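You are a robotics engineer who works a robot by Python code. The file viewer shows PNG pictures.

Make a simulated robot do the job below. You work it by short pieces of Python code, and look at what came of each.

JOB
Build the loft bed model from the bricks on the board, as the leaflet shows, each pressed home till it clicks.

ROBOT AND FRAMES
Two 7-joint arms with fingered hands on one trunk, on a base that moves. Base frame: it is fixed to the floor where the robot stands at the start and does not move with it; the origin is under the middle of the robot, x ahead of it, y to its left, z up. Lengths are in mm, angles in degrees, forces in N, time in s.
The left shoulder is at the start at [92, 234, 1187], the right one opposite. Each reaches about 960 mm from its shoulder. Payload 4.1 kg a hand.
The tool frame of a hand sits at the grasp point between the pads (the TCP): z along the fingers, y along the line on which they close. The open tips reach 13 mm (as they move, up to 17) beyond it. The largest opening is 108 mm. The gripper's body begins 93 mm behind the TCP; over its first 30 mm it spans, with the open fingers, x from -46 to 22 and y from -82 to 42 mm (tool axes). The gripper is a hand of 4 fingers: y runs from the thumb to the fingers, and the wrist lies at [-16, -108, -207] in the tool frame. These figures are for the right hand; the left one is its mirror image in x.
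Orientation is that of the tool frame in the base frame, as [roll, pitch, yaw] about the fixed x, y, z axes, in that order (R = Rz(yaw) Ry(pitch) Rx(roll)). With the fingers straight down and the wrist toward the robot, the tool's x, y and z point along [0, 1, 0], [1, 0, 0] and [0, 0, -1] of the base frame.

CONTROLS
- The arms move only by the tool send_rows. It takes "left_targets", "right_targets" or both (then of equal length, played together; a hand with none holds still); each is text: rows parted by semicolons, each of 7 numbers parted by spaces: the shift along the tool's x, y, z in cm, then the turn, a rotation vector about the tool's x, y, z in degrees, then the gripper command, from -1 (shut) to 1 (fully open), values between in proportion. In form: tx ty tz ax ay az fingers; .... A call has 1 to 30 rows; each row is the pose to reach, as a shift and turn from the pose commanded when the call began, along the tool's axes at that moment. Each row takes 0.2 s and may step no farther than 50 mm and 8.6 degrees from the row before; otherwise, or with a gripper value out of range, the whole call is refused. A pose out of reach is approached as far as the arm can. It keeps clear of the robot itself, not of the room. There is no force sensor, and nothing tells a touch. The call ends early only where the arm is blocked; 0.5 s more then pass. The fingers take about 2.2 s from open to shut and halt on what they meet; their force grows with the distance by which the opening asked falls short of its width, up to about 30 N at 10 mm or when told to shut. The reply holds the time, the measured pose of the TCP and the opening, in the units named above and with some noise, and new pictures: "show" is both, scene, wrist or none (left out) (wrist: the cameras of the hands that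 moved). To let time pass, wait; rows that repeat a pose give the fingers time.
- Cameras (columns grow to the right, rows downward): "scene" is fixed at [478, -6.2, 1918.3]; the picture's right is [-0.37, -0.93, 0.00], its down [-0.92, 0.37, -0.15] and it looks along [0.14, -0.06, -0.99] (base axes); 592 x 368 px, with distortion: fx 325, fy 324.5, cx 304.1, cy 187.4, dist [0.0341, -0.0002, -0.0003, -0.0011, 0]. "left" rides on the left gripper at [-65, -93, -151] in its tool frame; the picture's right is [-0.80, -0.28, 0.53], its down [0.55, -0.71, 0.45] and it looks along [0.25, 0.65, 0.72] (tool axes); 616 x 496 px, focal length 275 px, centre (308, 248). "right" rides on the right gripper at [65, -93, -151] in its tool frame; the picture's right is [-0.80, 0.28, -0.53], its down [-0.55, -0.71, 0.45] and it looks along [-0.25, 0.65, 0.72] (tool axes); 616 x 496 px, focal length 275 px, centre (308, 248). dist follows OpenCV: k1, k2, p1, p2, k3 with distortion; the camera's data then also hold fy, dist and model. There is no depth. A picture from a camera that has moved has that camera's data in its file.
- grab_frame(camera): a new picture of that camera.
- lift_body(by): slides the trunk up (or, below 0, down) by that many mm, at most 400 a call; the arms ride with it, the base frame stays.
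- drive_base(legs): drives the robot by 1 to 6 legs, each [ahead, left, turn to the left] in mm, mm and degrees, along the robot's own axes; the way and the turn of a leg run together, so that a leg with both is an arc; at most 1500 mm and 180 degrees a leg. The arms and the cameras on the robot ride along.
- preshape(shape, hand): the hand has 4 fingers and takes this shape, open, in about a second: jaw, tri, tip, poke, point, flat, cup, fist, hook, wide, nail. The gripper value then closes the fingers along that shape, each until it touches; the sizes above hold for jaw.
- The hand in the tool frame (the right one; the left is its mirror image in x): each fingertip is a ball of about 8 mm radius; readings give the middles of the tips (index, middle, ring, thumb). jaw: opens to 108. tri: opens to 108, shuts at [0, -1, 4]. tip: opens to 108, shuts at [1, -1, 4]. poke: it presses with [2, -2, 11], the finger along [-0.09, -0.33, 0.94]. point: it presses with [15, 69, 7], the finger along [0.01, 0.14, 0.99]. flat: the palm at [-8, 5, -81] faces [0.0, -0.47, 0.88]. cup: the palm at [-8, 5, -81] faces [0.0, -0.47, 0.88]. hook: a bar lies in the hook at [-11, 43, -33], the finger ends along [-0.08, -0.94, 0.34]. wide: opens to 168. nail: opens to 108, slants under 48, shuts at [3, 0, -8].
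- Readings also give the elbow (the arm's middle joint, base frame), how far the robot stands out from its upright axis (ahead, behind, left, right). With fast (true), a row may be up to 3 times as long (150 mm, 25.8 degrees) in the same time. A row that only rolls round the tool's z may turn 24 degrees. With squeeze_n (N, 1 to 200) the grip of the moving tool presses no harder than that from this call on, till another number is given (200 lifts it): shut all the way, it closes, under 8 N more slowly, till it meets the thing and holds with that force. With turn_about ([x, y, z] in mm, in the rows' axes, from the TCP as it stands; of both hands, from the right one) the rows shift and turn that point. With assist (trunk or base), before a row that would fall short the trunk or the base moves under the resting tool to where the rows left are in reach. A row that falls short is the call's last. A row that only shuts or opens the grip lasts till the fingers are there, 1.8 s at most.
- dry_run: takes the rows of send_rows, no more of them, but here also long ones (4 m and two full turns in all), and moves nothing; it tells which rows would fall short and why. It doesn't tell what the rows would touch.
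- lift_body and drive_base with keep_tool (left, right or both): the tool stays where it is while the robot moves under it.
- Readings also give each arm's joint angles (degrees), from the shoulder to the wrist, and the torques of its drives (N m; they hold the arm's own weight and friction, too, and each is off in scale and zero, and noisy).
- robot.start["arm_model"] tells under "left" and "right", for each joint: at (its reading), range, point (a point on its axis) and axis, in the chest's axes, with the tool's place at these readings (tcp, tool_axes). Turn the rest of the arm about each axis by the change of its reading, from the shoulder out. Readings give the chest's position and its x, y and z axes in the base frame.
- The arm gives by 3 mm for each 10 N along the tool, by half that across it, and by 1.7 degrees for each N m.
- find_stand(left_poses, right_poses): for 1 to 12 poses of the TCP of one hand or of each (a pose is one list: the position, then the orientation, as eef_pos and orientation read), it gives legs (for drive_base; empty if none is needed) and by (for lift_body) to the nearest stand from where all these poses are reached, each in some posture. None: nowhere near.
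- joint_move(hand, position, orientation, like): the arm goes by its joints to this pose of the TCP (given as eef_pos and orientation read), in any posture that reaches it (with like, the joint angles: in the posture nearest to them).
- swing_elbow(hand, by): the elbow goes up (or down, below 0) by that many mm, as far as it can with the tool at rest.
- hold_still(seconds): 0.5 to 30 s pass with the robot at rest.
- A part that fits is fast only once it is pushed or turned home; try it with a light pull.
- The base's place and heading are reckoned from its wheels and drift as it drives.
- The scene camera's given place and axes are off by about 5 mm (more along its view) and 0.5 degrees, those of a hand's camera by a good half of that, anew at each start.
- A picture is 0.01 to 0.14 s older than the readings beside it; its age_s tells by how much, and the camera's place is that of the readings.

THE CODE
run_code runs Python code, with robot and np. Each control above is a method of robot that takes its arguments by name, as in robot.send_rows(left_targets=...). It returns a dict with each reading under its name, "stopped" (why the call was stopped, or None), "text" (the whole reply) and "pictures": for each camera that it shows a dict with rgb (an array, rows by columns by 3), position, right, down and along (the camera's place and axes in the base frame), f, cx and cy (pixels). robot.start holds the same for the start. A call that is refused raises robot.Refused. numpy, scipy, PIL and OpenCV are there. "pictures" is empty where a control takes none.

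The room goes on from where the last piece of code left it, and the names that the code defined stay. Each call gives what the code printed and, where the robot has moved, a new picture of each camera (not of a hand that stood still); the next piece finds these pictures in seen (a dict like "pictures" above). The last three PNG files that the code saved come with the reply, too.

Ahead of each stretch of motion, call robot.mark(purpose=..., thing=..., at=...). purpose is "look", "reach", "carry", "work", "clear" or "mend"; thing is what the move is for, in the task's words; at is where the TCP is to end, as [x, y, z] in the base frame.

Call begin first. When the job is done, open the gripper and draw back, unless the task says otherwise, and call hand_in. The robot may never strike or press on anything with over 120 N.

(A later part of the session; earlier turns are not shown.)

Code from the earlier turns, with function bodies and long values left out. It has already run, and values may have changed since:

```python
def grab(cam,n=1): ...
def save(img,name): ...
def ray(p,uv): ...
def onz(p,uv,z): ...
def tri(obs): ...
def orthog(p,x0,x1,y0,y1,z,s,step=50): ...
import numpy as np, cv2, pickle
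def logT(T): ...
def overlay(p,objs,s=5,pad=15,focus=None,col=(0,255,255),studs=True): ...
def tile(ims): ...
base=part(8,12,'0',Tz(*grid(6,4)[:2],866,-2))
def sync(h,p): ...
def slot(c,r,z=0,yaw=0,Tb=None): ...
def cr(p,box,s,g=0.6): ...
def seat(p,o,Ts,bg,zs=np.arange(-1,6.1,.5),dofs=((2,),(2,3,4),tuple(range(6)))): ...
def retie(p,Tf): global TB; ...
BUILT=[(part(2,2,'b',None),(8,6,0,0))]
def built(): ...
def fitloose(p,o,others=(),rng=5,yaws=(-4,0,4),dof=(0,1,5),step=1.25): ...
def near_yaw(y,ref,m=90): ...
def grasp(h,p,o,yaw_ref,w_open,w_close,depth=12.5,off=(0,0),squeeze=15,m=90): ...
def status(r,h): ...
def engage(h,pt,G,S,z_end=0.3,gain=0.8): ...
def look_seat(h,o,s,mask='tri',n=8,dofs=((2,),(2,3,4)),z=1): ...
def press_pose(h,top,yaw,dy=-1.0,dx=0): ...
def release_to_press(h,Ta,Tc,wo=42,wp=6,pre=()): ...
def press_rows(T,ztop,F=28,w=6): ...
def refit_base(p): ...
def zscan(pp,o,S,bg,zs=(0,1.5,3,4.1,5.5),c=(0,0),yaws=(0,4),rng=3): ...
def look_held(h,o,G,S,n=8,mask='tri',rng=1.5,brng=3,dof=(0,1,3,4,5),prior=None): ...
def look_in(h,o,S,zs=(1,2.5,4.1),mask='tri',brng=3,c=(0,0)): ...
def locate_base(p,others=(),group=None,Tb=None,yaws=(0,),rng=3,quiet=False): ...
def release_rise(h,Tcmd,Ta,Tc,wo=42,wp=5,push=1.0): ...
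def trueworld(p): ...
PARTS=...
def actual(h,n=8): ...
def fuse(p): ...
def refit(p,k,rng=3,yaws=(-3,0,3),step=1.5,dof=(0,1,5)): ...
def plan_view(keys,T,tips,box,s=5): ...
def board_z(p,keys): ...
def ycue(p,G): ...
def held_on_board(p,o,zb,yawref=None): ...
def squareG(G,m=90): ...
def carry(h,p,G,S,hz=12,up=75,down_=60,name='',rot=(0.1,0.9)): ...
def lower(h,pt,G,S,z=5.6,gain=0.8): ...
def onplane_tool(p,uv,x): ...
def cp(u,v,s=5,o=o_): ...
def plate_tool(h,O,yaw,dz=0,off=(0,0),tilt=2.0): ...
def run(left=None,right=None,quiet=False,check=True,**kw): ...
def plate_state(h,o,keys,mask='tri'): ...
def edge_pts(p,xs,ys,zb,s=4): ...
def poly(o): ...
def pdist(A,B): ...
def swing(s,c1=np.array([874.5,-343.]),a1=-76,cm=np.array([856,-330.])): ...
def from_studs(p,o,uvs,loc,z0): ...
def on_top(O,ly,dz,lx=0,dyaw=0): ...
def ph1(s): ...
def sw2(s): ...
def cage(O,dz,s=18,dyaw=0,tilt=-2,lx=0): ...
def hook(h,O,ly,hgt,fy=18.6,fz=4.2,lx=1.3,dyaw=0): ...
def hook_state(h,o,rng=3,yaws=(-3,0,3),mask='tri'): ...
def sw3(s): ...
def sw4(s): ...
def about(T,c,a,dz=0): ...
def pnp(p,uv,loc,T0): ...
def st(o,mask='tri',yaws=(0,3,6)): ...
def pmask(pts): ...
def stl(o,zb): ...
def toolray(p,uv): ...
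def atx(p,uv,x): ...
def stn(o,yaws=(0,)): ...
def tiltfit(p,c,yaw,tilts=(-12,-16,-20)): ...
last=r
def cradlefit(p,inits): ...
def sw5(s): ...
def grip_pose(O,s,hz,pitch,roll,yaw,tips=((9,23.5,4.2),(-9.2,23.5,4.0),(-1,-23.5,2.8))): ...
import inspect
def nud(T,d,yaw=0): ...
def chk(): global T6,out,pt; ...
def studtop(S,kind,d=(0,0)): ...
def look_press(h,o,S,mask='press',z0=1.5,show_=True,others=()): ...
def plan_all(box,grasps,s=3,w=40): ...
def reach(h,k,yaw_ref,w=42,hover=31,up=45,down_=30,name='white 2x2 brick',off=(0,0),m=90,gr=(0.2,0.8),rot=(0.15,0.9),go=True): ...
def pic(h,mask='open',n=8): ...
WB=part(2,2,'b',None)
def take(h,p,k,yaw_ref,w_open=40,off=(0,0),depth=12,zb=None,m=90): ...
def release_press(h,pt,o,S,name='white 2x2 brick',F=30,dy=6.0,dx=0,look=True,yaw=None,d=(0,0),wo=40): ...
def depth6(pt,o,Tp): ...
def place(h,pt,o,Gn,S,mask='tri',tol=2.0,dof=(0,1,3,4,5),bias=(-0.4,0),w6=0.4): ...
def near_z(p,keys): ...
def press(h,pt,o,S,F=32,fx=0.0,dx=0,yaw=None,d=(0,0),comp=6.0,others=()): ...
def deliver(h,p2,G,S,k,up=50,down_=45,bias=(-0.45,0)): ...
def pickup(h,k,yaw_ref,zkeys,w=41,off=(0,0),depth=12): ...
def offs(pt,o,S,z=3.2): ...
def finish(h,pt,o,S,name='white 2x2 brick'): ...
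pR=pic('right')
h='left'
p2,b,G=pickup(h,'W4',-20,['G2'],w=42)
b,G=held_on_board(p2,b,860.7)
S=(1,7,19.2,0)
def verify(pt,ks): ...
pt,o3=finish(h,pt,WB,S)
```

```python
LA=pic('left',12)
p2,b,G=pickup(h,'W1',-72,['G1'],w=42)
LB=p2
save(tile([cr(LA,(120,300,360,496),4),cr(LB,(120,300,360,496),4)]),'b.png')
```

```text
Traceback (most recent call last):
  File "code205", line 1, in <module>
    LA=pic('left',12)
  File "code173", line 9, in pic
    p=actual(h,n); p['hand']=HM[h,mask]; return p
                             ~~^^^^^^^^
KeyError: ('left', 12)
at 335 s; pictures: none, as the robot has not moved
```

```python
LA=pic('left',n=12)
p2,b,G=pickup(h,'W1',-72,['G1'],w=42)
LB=p2
save(tile([cr(LA,(120,300,360,496),4),cr(LB,(120,300,360,496),4)]),'b.png')
```

```text
W1  loose [873.94 101.45 862.     0.     0.    18.19] 0.78 [0.03 0.03 0.11]
left t 337.9 [873.1, 99.5, 877.7] [-180.0, 0.2, 18.1] m-cmd [-0.8 -2.  -0.3] [-0.1  0.2 -0.1] m-raw [-0.8 -1.8  2.2] chest z 1166.2 w 26.1 tips [[-9.9, 20.9, 4.5], [9.0, 20.6, 4.3], [0.2, -21.3, 3.1]] 
  loose [815.3  187.57 862.     0.     0.    28.77] 0.79 [0.01 0.01 0.01]
   z from G1 861.01 0.82
  loose [874.28 100.26 861.01   0.     0.    17.24] 0.8 [0.03 0.03 0.11]
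  loose [874.56 100.02 860.57   0.     0.    17.22] 0.81 [0.05 0.07 0.11 0.1 ]
in tool [  1.79   0.91  17.02 179.97   0.23   0.87] ycue 1.18
at 338 s; pictures: scene, left, a.png, b.png
```

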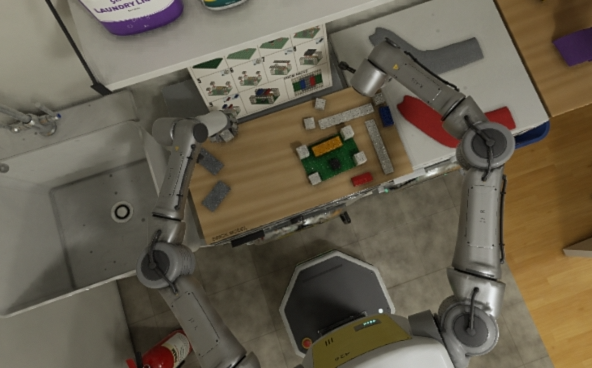

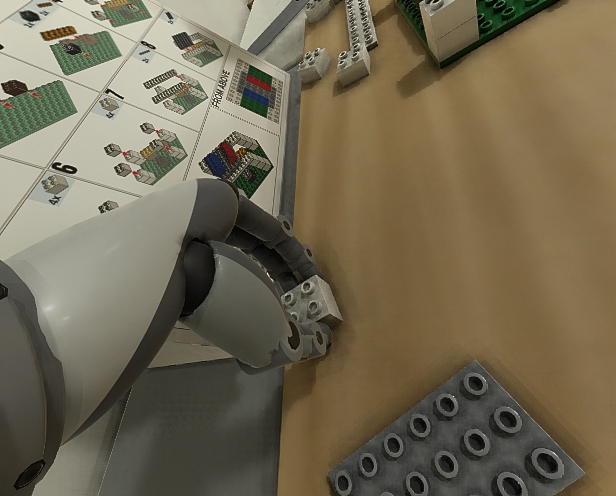

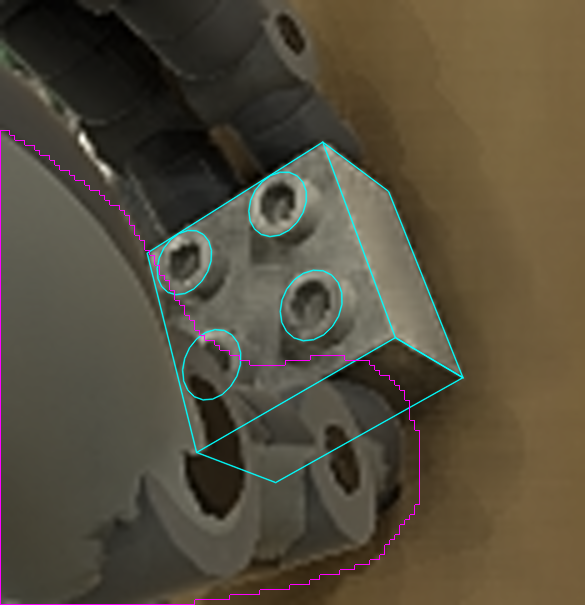

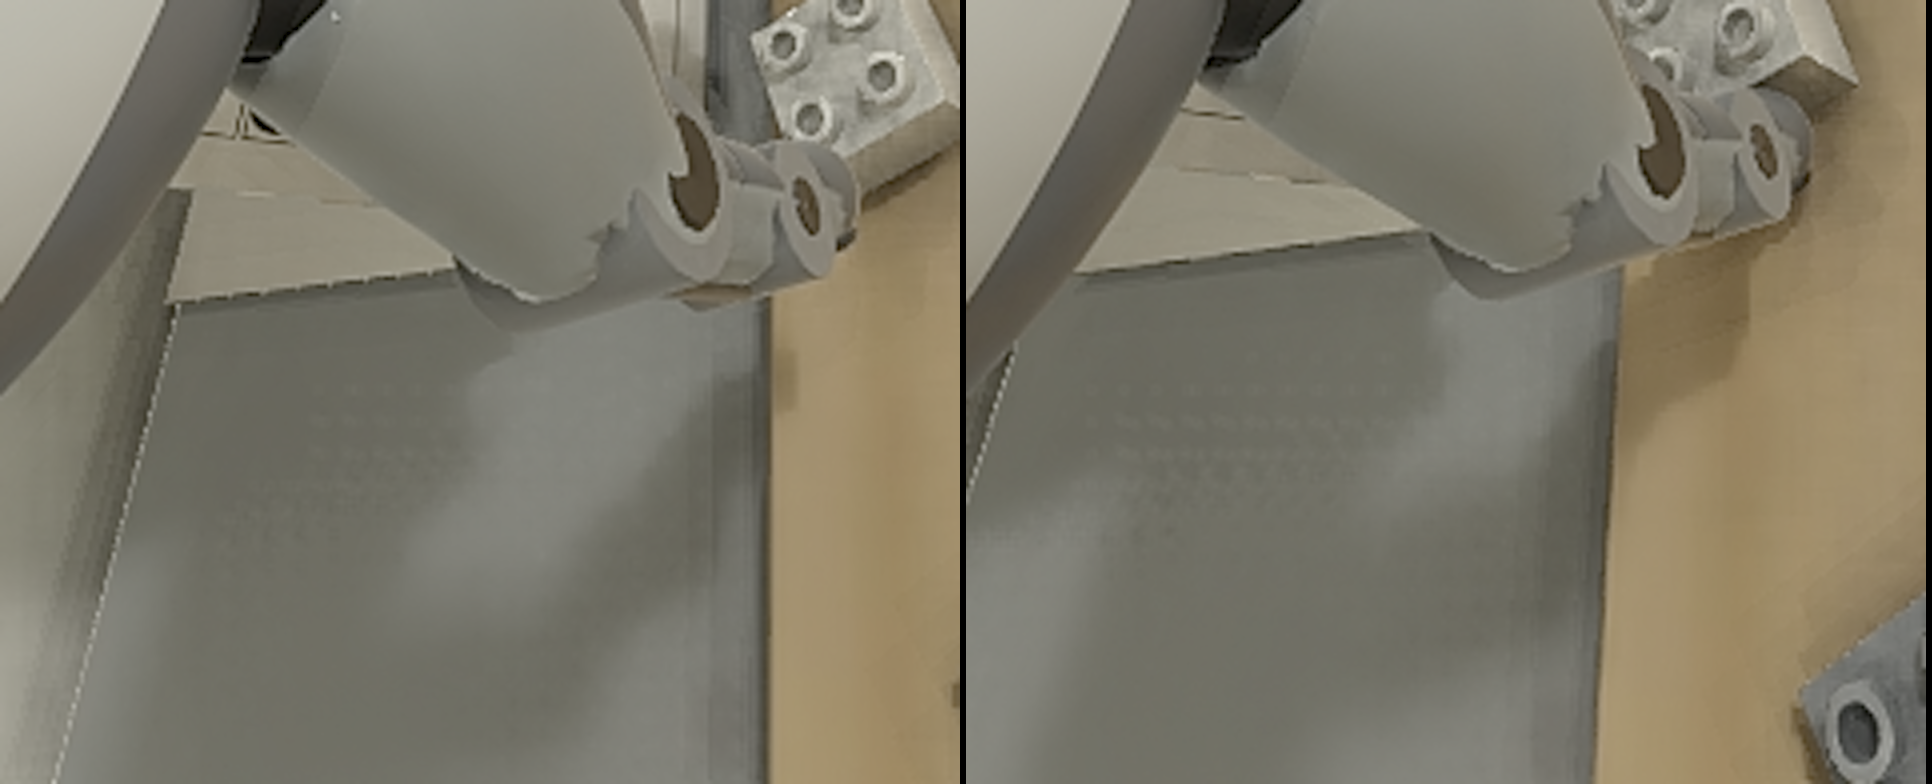

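```python
S=(1,1,19.2,0)
pt,Tp,Gm,out=deliver(h,p2,G,S,'W1',up=60)
verify(pt,[8,9])
```

```text
left t 342.3 [623.9, -118.8, 914.1] [-180.0, 0.3, 92.9] m-cmd [-1.1 -2.6 -1.1] [-0.1 -0.  -0.2] m-raw [-2.3 -2.4  1.3] chest z 1165.6 w 25.4 tips [[-9.9, 20.9, 4.5], [9.0, 20.6, 4.3], [0.2, -21.3, 3.1]] 
base [ 677.2  -192.94  861.85   -0.12    0.      2.12] 0.79
tool [ 622.95 -118.6   914.63 -179.99    0.21   92.89] tool-cmd [-2.04 -2.4  -0.6 ]
part 0.69 in tool [   2.07    0.65   17.02 -179.28   -0.04   90.92] ycue 0.93
ERR [-2.86 -1.69 11.4   0.51  0.05 -0.15]  with old G [-2.58 -1.97 11.4   0.02 -0.02 -0.09]
  6dof in tool [   2.26    1.1    17.67 -179.51    0.08   91.02] 0.698 ycue 1.36
[[-9.9, 20.9, 4.5], [9.0, 20.6, 4.3], [0.2, -21.3, 3.1]]
left t 343.4 [627.2, -116.4, 909.8] [179.7, 0.9, 93.3] m-cmd [2.  0.6 0.4] [-0.2 -0.3  0.3] m-raw [-1.2 -1.5  2.2] chest z 1165.6 w 25.4 tips [[-9.9, 20.9, 4.5], [9.0, 20.6, 4.3], [0.2, -21.3, 3.1]] 
base [ 677.81 -193.21  862.2    -0.12   -0.07    2.07] 0.792
tool [ 625.91 -116.1   909.73  179.83    0.78   93.36] tool-cmd [0.74 0.94 0.28]
part 0.71 in tool [   2.1     0.67   17.02 -179.24    0.04   90.88] ycue 0.93
ERR [-0.4   0.83  6.48 -0.02 -0.21  0.41]  with old G [-0.42  0.8   6.48 -0.06 -0.14  0.37]
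  6dof in tool [   2.05    0.65   17.1  -179.42   -0.09   90.97] 0.705 ycue 0.94
left t 344.6 [626.9, -116.0, 906.2] [179.7, 0.9, 92.8] m-cmd [1.  0.8 2.4] [-0.2 -0.3 -0.3] m-raw [-1.5 -0.5  4.6] chest z 1167.0 w 25.4 tips [[-9.9, 20.9, 4.5], [9.0, 20.6, 4.3], [0.2, -21.3, 3.1]] 
force [ 0.3  0.8 -6. ]
base [ 677.52 -192.41  862.16   -0.09   -0.      1.94] 0.786
tool [ 626.21 -116.13  906.37  179.73    0.83   92.83]
   [ 2.01  0.73  1.   -0.09 -1.16 -0.55] 0.624 in tool [ 3.   2.7 19.1] ycue 2.71
   [ 0.85  0.26  2.5   0.21 -0.68 -0.41] 0.634 in tool [ 2.5  1.5 17.6] ycue 1.69
   [-0.38 -0.33  4.1   0.47 -0.23  0.03] 0.643 in tool [ 1.9  0.3 16. ] ycue 0.56
(11, 7, 19.2, 0)  seat (2,) [ 0.    0.   -0.05  0.    0.    0.  ] 0.745 [0.03]
  seat (2, 3, 4) [ 0.    0.   -0.05 -0.15  0.08 -0.  ] 0.758 [0.05 0.09 0.13]
(11, 1, 19.2, 0)  seat (2,) [0.   0.   0.01 0.   0.   0.  ] 0.902 [0.01]
  seat (2, 3, 4) [ 0.    0.    0.04 -0.06 -0.08 -0.  ] 0.902 [0.02 0.04 0.04]
at 345 s; pictures: scene, left, b.png, a.png
```

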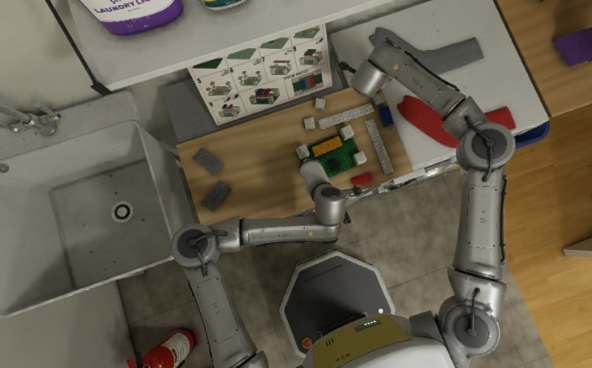

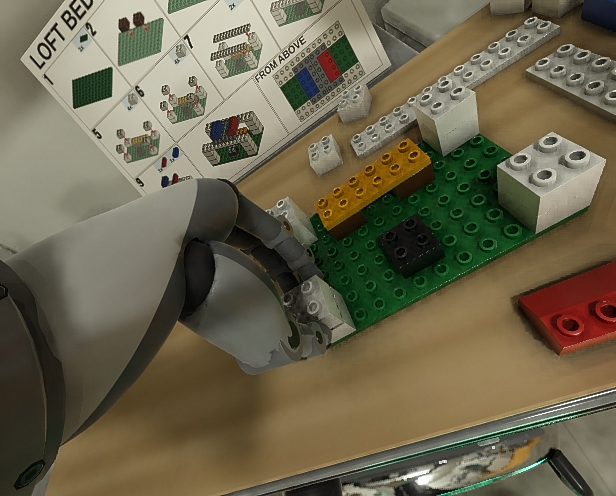

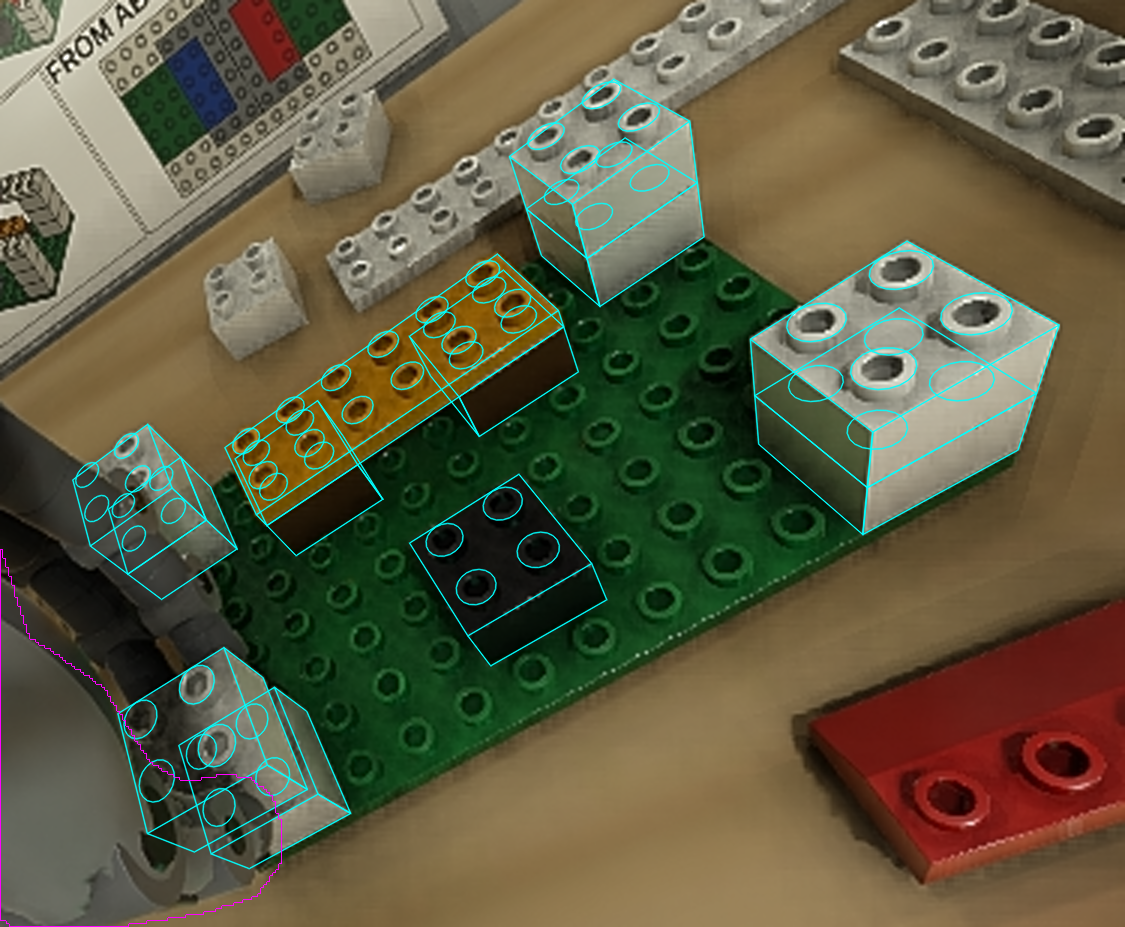

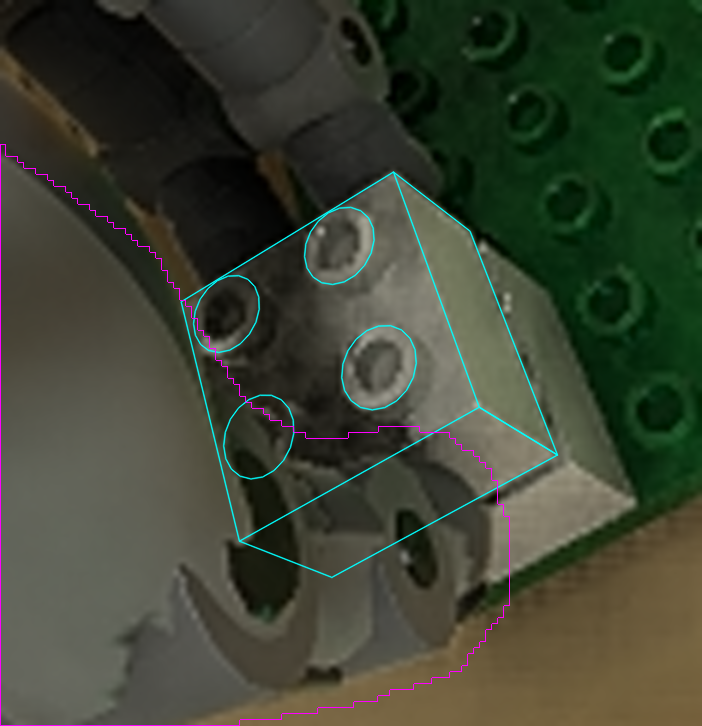

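```python
pt,o3=finish(h,pt,WB,S)
if o3 is not None and logT(np.linalg.inv(slot(*S))@o3[0])[2]<0.9:
    BUILT.append((WB,S)); sync(h,pt)
    seq=reach('left','W5',-10,w=43,up=22,down_=45,gr=(0.3,0.85),go=False); print([s[0][:3,3].round(0).tolist() for s in seq])
```

```text
left t 347.8 [620.3, -114.1, 927.5] [-179.8, 0.2, 91.9] m-cmd [ 1.4  0.3 -2. ] [-0.2  0.2 -0. ] m-raw [-0.9 -0.3  1.2] chest z 1168.9 w 5.9 tips [[-9.3, 9.3, 3.9], [9.2, 9.7, 3.7], [-1.3, -10.9, 3.1]] 
base [ 677.23 -192.07  861.42   -0.16   -0.02    2.01] 0.816
tool [ 619.09 -113.8   928.72 -179.81    0.02   91.92] tips [[-9.3, 9.3, 3.9], [9.2, 9.7, 3.7], [-1.3, -10.9, 3.1]]
  seat (2,) [ 0.    0.    3.61  0.    0.   -0.  ] 0.809 [0.07]
  seat (2, 3, 4) [0.   0.   3.43 0.2  0.56 0.  ] 0.821 [0.12 0.22 0.24]
  seat (0, 1, 2, 3, 4, 5) [-0.05 -0.15  3.4  -0.26  0.66  0.15] 0.827 [0.1  0.07 0.18 0.28 0.26 0.16]
  at z 3.3 [-0.   -0.12  3.3  -0.3   0.64  0.16] 0.822
left t 350.3 [610.7, -113.4, 926.2] [-179.9, 0.0, 91.9] m-cmd [-0.3  0.9 -1.3] [-0.   0.1 -0.1] m-raw [-2.4  1.   1.1] chest z 1168.7 w 3.7 tips [[-9.9, 10.0, 5.1], [9.3, 12.0, 5.4], [-1.3, -10.9, 3.1]] 
base [ 677.13 -191.61  861.09   -0.09   -0.02    2.4 ] 0.816
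tool [ 610.44 -113.67  927.33 -179.83   -0.12   91.92] tips [[-9.9, 10.0, 5.1], [9.3, 12.0, 5.4], [-1.3, -10.9, 3.1]]
  seat (2,) [0.   0.   0.36 0.   0.   0.  ] 0.83 [0.08]
  seat (2, 3, 4) [0.   0.   0.24 0.57 0.69 0.  ] 0.843 [0.12 0.2  0.23]
  seat (0, 1, 2, 3, 4, 5) [ 0.28 -0.13 -0.81 -0.67  1.14  0.  ] 0.834 [0.12 0.08 0.19 0.3  0.27 0.17]
[[611.0, -114.0, 933.0], [622.0, -117.0, 945.0], [650.0, -126.0, 950.0], [690.0, -138.0, 949.0], [730.0, -150.0, 945.0], [769.0, -162.0, 937.0], [795.0, -170.0, 927.0], [808.0, -173.0, 915.0], [809.0, -174.0, 909.0]]
at 350 s; pictures: scene, left, a.png
```

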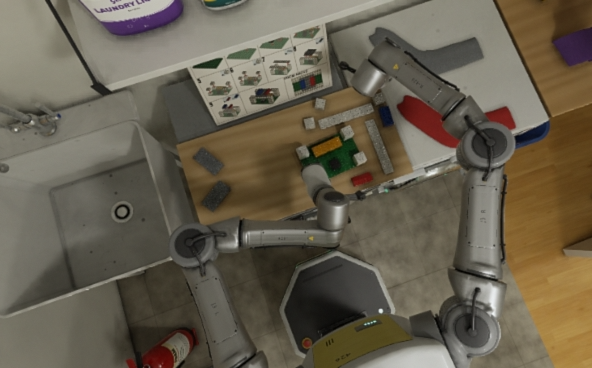

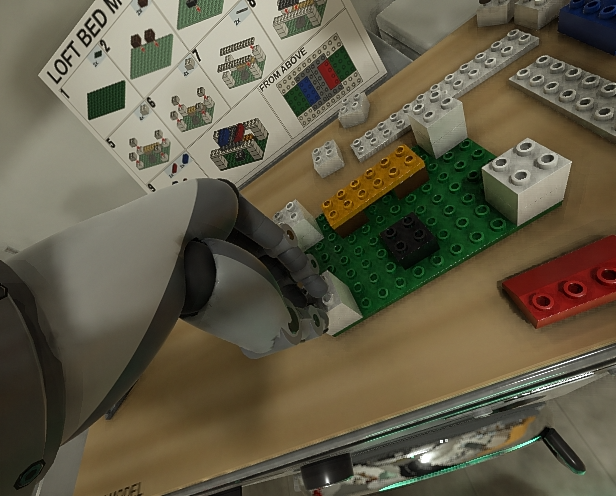

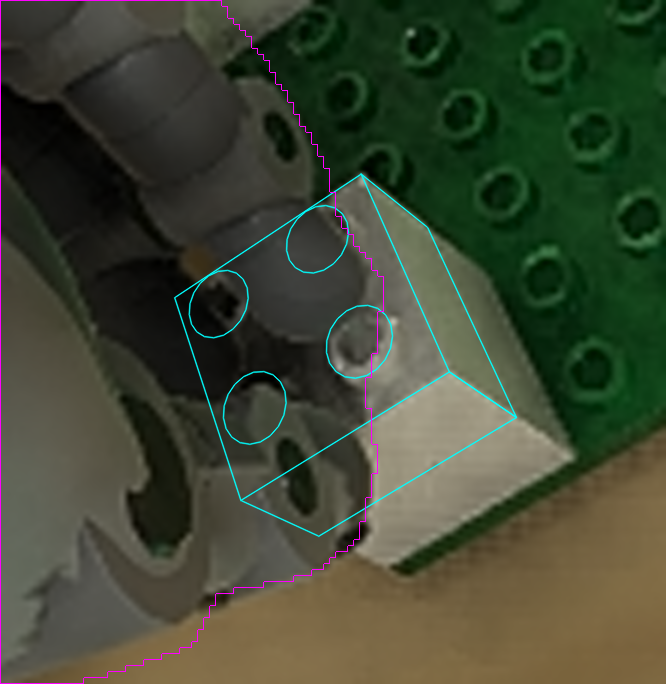

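```python
r=reach('left','W5',-10,w=43,up=22,down_=45,gr=(0.3,0.85))
pL=pic('left'); refit(pL,'W5',rng=4); refit(pL,'W6'); refit(pL,'RA',yaws=(-1,0,1))
save(overlay(pL,[PARTS['W5'],PARTS['W6'],PARTS['RA']],s=3,pad=25),'b.png')
p2,b,G=pickup(h,'W5',-10,['RA'],w=41)
```

```text
left t 352.6 [810.9, -173.9, 908.1] [179.6, -0.2, 80.0] m-cmd [ 2.  -0.3 -0.9] [ 0.1 -0.4  0.1] m-raw [-1.  -0.8  1.2] chest z 1166.9 w 39.4 tips [[-9.1, 29.1, 4.9], [9.6, 29.0, 3.8], [2.6, -29.8, 3.0]] 
W5  loose [ 806.97 -171.28  862.      0.      0.    -10.  ] 0.72 [0.03 0.04 0.15]
W6  loose [ 856.15 -229.93  862.      0.      0.    -32.75] 0.73 [0.03 0.03 0.15]
RA  loose [ 787.1  -295.73  862.      0.      0.     -3.07] 0.75 [0.01 0.01 0.01]
W5  loose [ 806.98 -171.27  862.      0.      0.    -10.  ] 0.72 [0.03 0.04 0.15]
left t 355.0 [808.1, -171.3, 878.5] [-179.7, 0.2, 80.1] m-cmd [ 1.1 -0.   0.5] [-0.1  0.3  0.1] m-raw [-0.9  0.2  1.6] chest z 1166.9 w 25.2 tips [[-9.8, 21.0, 4.6], [8.6, 21.4, 4.9], [0.1, -21.1, 2.7]] 
  loose [ 788.39 -295.9   862.      0.      0.     -2.98] 0.79 [0.01 0.01 0.01]
   z from RA 861.31 0.82
  loose [ 808.07 -170.84  861.31    0.      0.    -10.42] 0.63 [0.04 0.05 0.2 ]
  loose [ 807.95 -170.88  861.46    0.      0.    -10.42] 0.62 [0.12 0.08 0.18 0.19]
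in tool [   1.12    0.79   17.02 -179.75    0.34   90.51] ycue 0.67
at 355 s; pictures: scene, left, b.png, a.png
```

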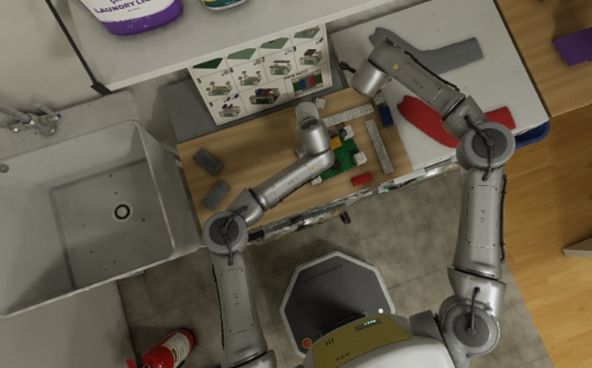

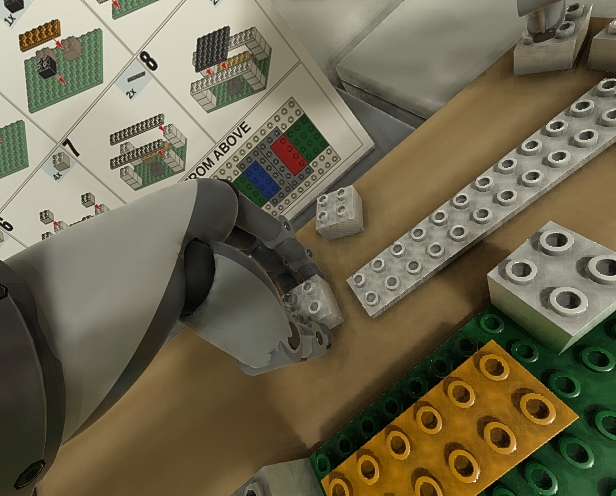

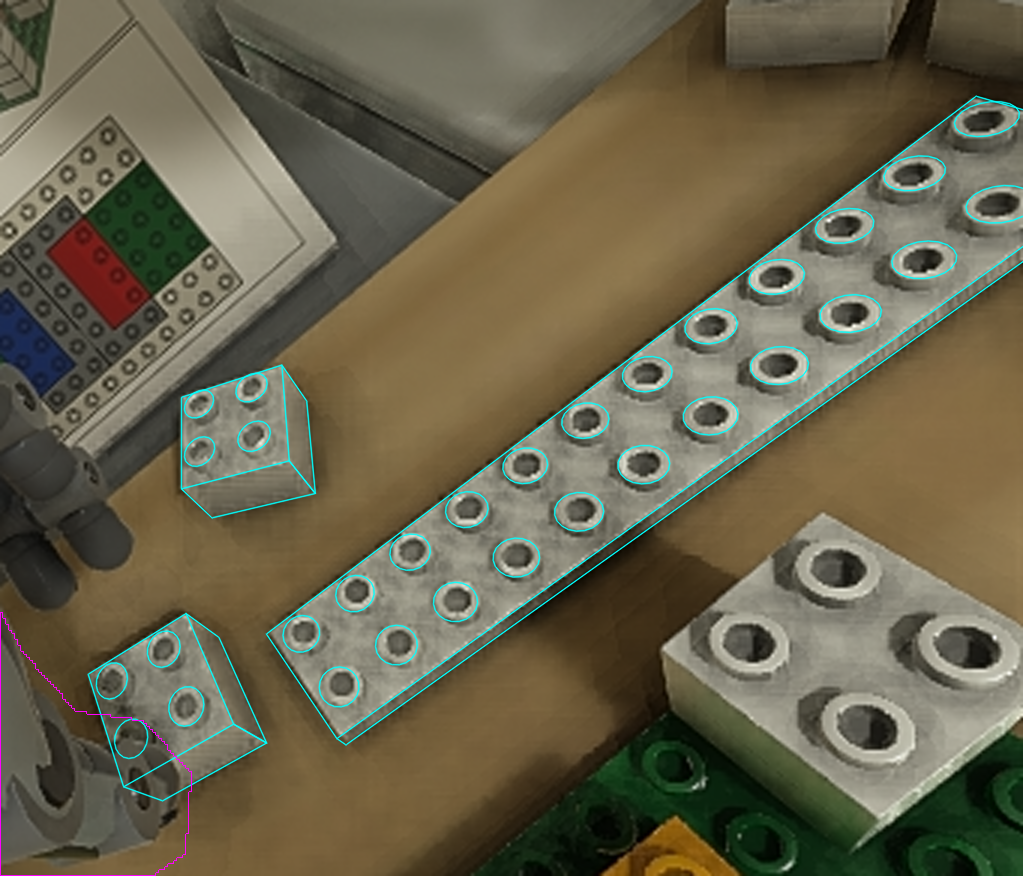

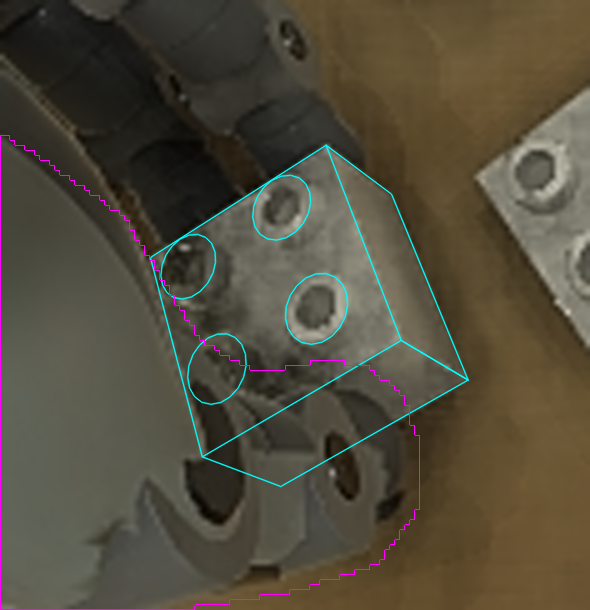

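```python
LC=p2
S=(1,7,38.4,0)
pt,Tp,Gm,out=deliver(h,p2,G,S,'W5',up=85,down_=35)
```

```text
left t 357.1 [720.7, -110.0, 935.1] [-179.4, 0.1, 92.7] m-cmd [-0.4  0.7  0.7] [ 0.1  0.3 -0.2] m-raw [-2.3  0.8  1.9] chest z 1171.1 w 25.5 tips [[-9.8, 21.0, 4.6], [8.6, 21.4, 4.9], [0.1, -21.1, 2.7]] 
base [ 676.63 -192.29  862.03   -0.02    0.01    2.38] 0.751
tool [ 720.07 -109.85  935.4  -179.35    0.09   92.69] tool-cmd [-1.03  0.9   0.98]
part 0.71 in tool [   1.17    0.75   17.02 -179.18   -0.     91.22] ycue 0.69
ERR [-0.62  1.71 12.98  0.72  0.65 -0.92]  with old G [-0.57  1.65 12.98  0.15  0.31 -0.2 ]
  6dof in tool [   1.17    0.74   17.04 -179.19   -0.05   91.26] 0.713 ycue 0.69
[[-9.8, 21.0, 4.6], [8.6, 21.4, 4.9], [0.1, -21.1, 2.7]]
left t 358.2 [720.2, -111.9, 927.3] [179.7, 1.1, 93.7] m-cmd [-0.3 -0.9 -1.3] [-0.3 -0.3  0.1] m-raw [-3.2  0.1  0.9] chest z 1171.1 w 25.9 tips [[-9.8, 19.9, 3.8], [8.6, 21.4, 4.9], [0.7, -21.4, 2.4]] 
base [ 676.25 -192.4   861.69   -0.11    0.04    2.37] 0.745
tool [ 719.63 -112.7   928.31  179.68    0.97   93.64] tool-cmd [-0.85 -1.67 -0.32]
part 0.71 in tool [   1.18    0.53   17.02 -179.56    0.16   91.03] ycue 0.86
ERR [-0.76 -1.26  5.88 -0.53 -0.5   0.25]  with old G [-0.54 -1.26  5.88 -0.14 -0.34  0.06]
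  6dof in tool [   0.81   -0.17   16.1  -179.52   -0.07   90.7 ] 0.711 ycue 0.22
left t 359.5 [722.1, -110.5, 925.3] [-180.0, 0.7, 93.6] m-cmd [2.  1.2 2.7] [-0.1  0.   0.2] m-raw [-1.8  0.4  4.7] chest z 1171.2 w 26.0 tips [[-8.2, 21.5, 3.6], [8.6, 21.4, 4.9], [0.7, -21.4, 2.4]] 
force [-1.3 -1.4 -4.8]
base [ 677.14 -191.87  862.07   -0.04    0.05    2.35] 0.735
tool [ 721.47 -111.09  925.21 -179.96    0.74   93.59]
   [ 2.1   0.87  1.   -0.42 -1.63 -0.14] 0.702 in tool [ 2.2  2.5 18.8] ycue 2.09
   [ 0.81  0.27  2.5  -0.34 -0.86  0.29] 0.721 in tool [ 1.6  1.2 17.3] ycue 1.0
   [-0.24 -0.18  4.1   0.26 -0.74  0.49] 0.72 in tool [ 1.1  0.2 15.7] ycue -0.02
at 359 s; pictures: scene, left, b.png, a.png
```

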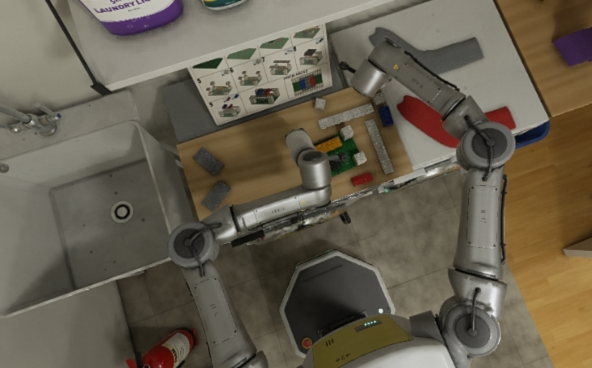

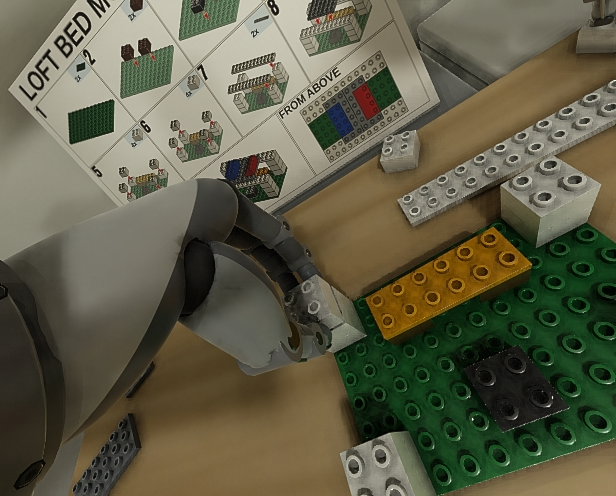

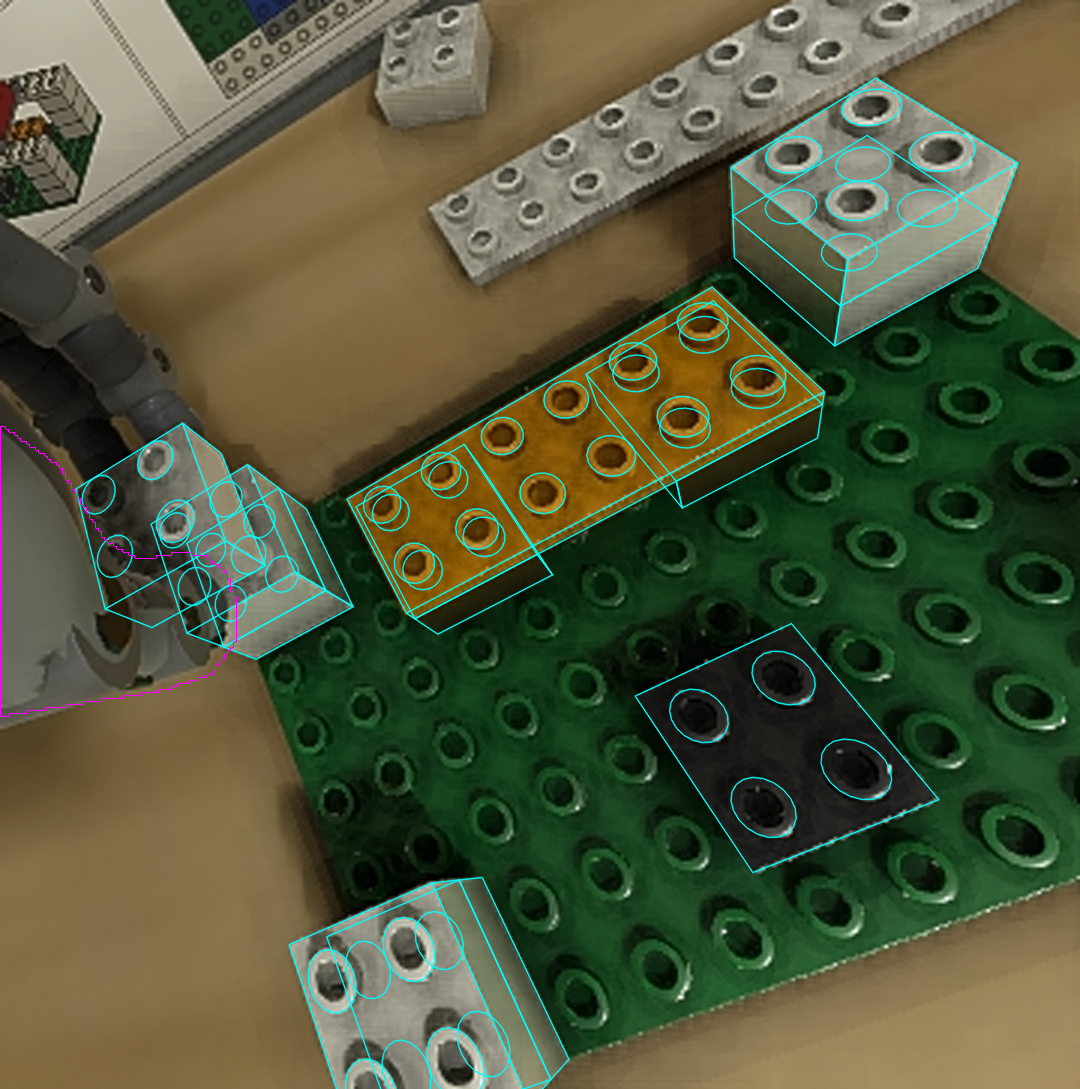

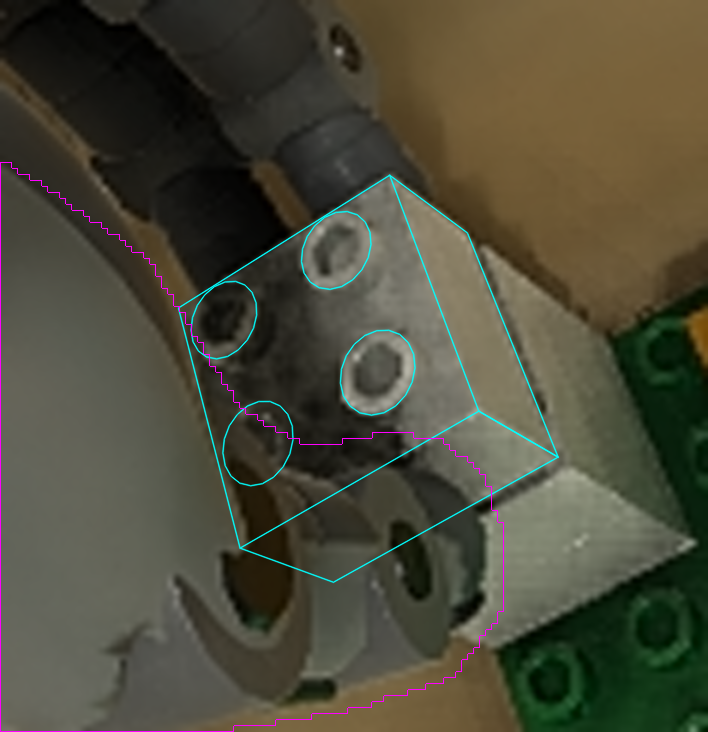

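```python
pt,o3=finish(h,pt,WB,S)
verify(pt,[11])
print(last['text'][:3000])
```

```text
left t 363.0 [714.7, -110.3, 947.0] [180.0, -0.1, 92.3] m-cmd [ 0.9 -0.  -1.7] [ 0.1  0.  -0.1] m-raw [-1.6 -0.1  1.4] chest z 1171.1 w 4.5 tips [[-8.8, 8.6, 4.4], [8.5, 7.5, 3.3], [-1.5, -7.8, 2.2]] 
base [ 676.97 -192.26  861.49    0.01    0.01    2.39] 0.762
tool [ 714.15 -110.07  947.44  179.97   -0.01   92.37] tips [[-8.8, 8.6, 4.4], [8.5, 7.5, 3.3], [-1.5, -7.8, 2.2]]
  seat (2,) [-0.    0.    3.63  0.    0.    0.  ] 0.828 [0.06]
  seat (2, 3, 4) [-0.    0.    3.41 -0.32  0.61  0.  ] 0.83 [0.1  0.18 0.21]
  seat (0, 1, 2, 3, 4, 5) [ 0.   -0.16  3.39 -0.83  0.55  0.03] 0.834 [0.09 0.07 0.17 0.24 0.23 0.15]
  at z 3.3 [ 0.08 -0.13  3.3  -0.83  0.42  0.03] 0.829
left t 365.5 [708.8, -112.1, 946.5] [180.0, -0.1, 92.3] m-cmd [ 1.4 -1.2 -0.2] [ 0.1  0.  -0.1] m-raw [-0.8 -1.1  1.6] chest z 1166.9 w 5.6 tips [[-9.7, 13.3, 4.1], [9.6, 11.8, 4.9], [-0.9, -11.2, 2.4]] 
base [ 677.4  -193.01  862.47    0.      0.      2.23] 0.761
tool [ 707.15 -112.37  946.37  179.93   -0.02   92.3 ] tips [[-9.7, 13.3, 4.1], [9.6, 11.8, 4.9], [-0.9, -11.2, 2.4]]
  seat (2,) [ 0.    0.    0.51  0.    0.   -0.  ] 0.794 [0.09]
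  seat (2, 3, 4) [0.   0.   0.27 0.15 0.68 0.  ] 0.802 [0.17 0.19 0.27]
  seat (0, 1, 2, 3, 4, 5) [-0.73 -0.51  0.25 -1.03  1.82  0.14] 0.815 [0.13 0.09 0.21 0.32 0.31 0.19]
(1, 1, 19.2, 0)  seat (2,) [ 0.    0.    0.01  0.    0.   -0.  ] 0.855 [0.03]
  seat (2, 3, 4) [ 0.    0.    0.79  0.86 -0.03  0.  ] 0.862 [0.04 0.06 0.04]
clock: 365.5
left_eef_pos: [708.8, -112.1, 946.5]
left_orientation: [180.0, -0.1, 92.3]
left_grip_width: 5.6
left_shape: tri
left_fingertips: [[-9.7, 13.3, 4.1], [9.6, 11.8, 4.9], [25.8, -6.9, -60.3], [-0.9, -11.2, 2.4]]
left_joint angles: [83.5, 25.7, -79.6, 105.3, 47.4, -89.7, 100.3]
left_joint torques: [27.15, 5.93, 11.0, 0.53, -0.98, -0.2, 0.16]
left_elbow: [539.5, 239.0, 1155.7]
right_eef_pos: [845.8, -414.6, 905.8]
right_orientation: [-179.6, 0.0, 25.0]
right_grip_width: 39.8
right_shape: tri
right_fingertips: [[9.1, 28.6, 3.6], [-8.5, 28.4, 3.4], [-26.9, -7.9, -59.8], [-2.6, -28.1, 2.7]]
right_joint angles: [83.6, 52.2, -87.4, 58.3, -115.3, 79.6, -86.4]
right_joint torques: [26.55, 9.4, 10.79, -0.39, 0.06, 0.07, 0.18]
right_elbow: [492.0, -459.0, 1209.1]
left joints allow a turn about the tool's z of: [170.0, -100.0]
trunk travel left (down, up): [-675.0, 265.0]
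robot x, y, heading: [69.3, -30.5, 0.1]
stands out: [819.0, 289.0, 330.0, 506.0]
chest position: [75.6, -31.2, 1166.9]
chest axes: [[1.0, 0.0016, -0.0051], [-0.0016, 1.0, 0.0014], [0.0051, -0.0014, 1.0]]
at 365 s; pictures: scene, left, a.png
```

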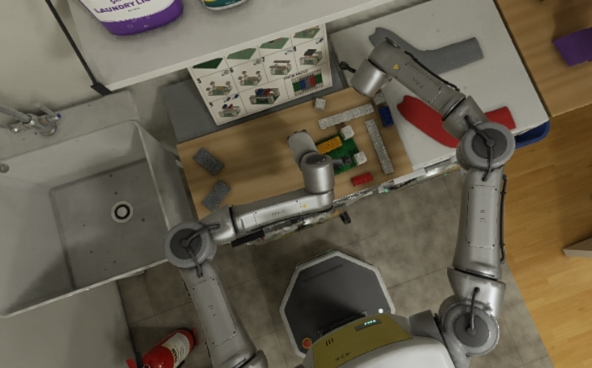

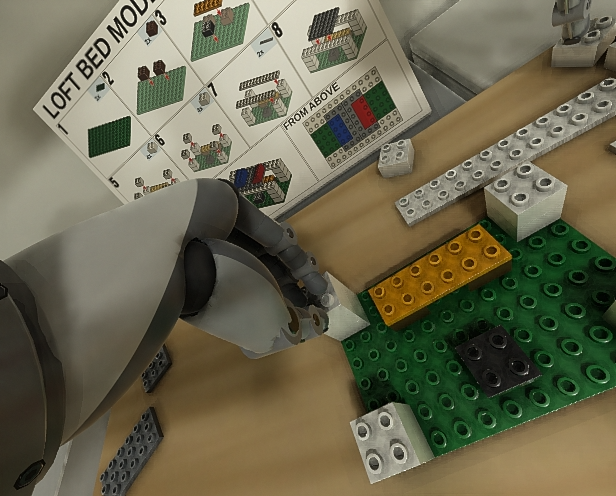

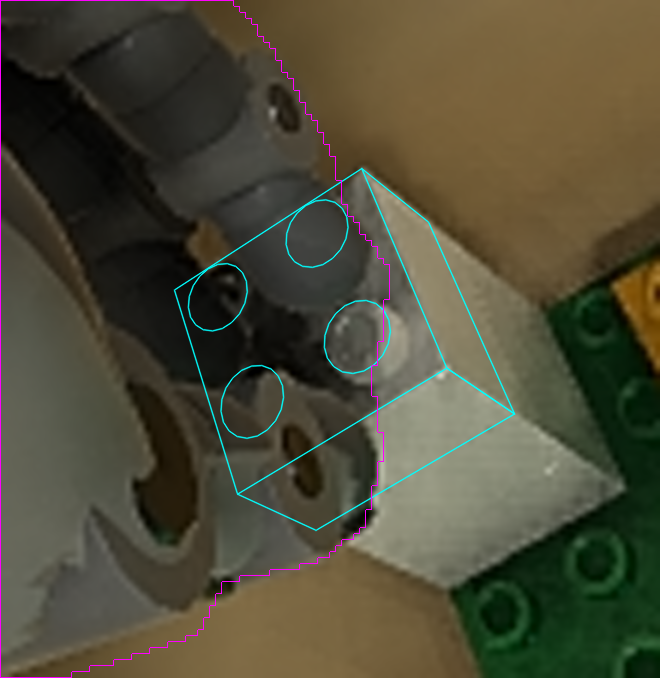

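```python
BUILT.append((WB,S)); sync(h,pt)
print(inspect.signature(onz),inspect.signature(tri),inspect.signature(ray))
for p_,n_ in ((LA,'LA'),(LB,'LB')):
    g=p_['avg']; pts=[]
    for v in list(range(385,495,12))+list(range(100,220,20)):
        row=(g[v,:,0]-g[v,:,2]); us=np.arange(262,330); d=np.gradient(row)[us]; i=np.argmax(d); u=us[i]+(0.5*(d[i-1]-d[i+1])/(d[i-1]-2*d[i]+d[i+1]) if 0<i<len(us)-1 else 0)
        pts.append(onz(p_,(u,v),861.2))
    print(n_,np.array(pts).reshape(-1,3)[:,:2].round(1).tolist())
save(tile([orthog(LA,860,1150,60,300,850,2.5),orthog(LB,860,1150,60,300,850,2.5)]),'a.png')
ps=grab('scene',10); save(cr(ps,(200,150,420,368),6),'b.png')
```

```text
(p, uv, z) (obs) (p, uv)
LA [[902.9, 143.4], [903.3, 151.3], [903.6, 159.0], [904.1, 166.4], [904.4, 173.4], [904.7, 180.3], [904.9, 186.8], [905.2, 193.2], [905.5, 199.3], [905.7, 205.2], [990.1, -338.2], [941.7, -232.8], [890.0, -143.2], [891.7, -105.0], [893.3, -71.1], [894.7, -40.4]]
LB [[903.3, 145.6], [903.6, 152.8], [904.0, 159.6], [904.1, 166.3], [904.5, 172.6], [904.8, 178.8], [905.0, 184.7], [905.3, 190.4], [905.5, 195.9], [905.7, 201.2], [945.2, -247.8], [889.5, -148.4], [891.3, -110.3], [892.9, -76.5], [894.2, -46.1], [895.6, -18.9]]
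at 365 s; pictures: a.png, b.png
```

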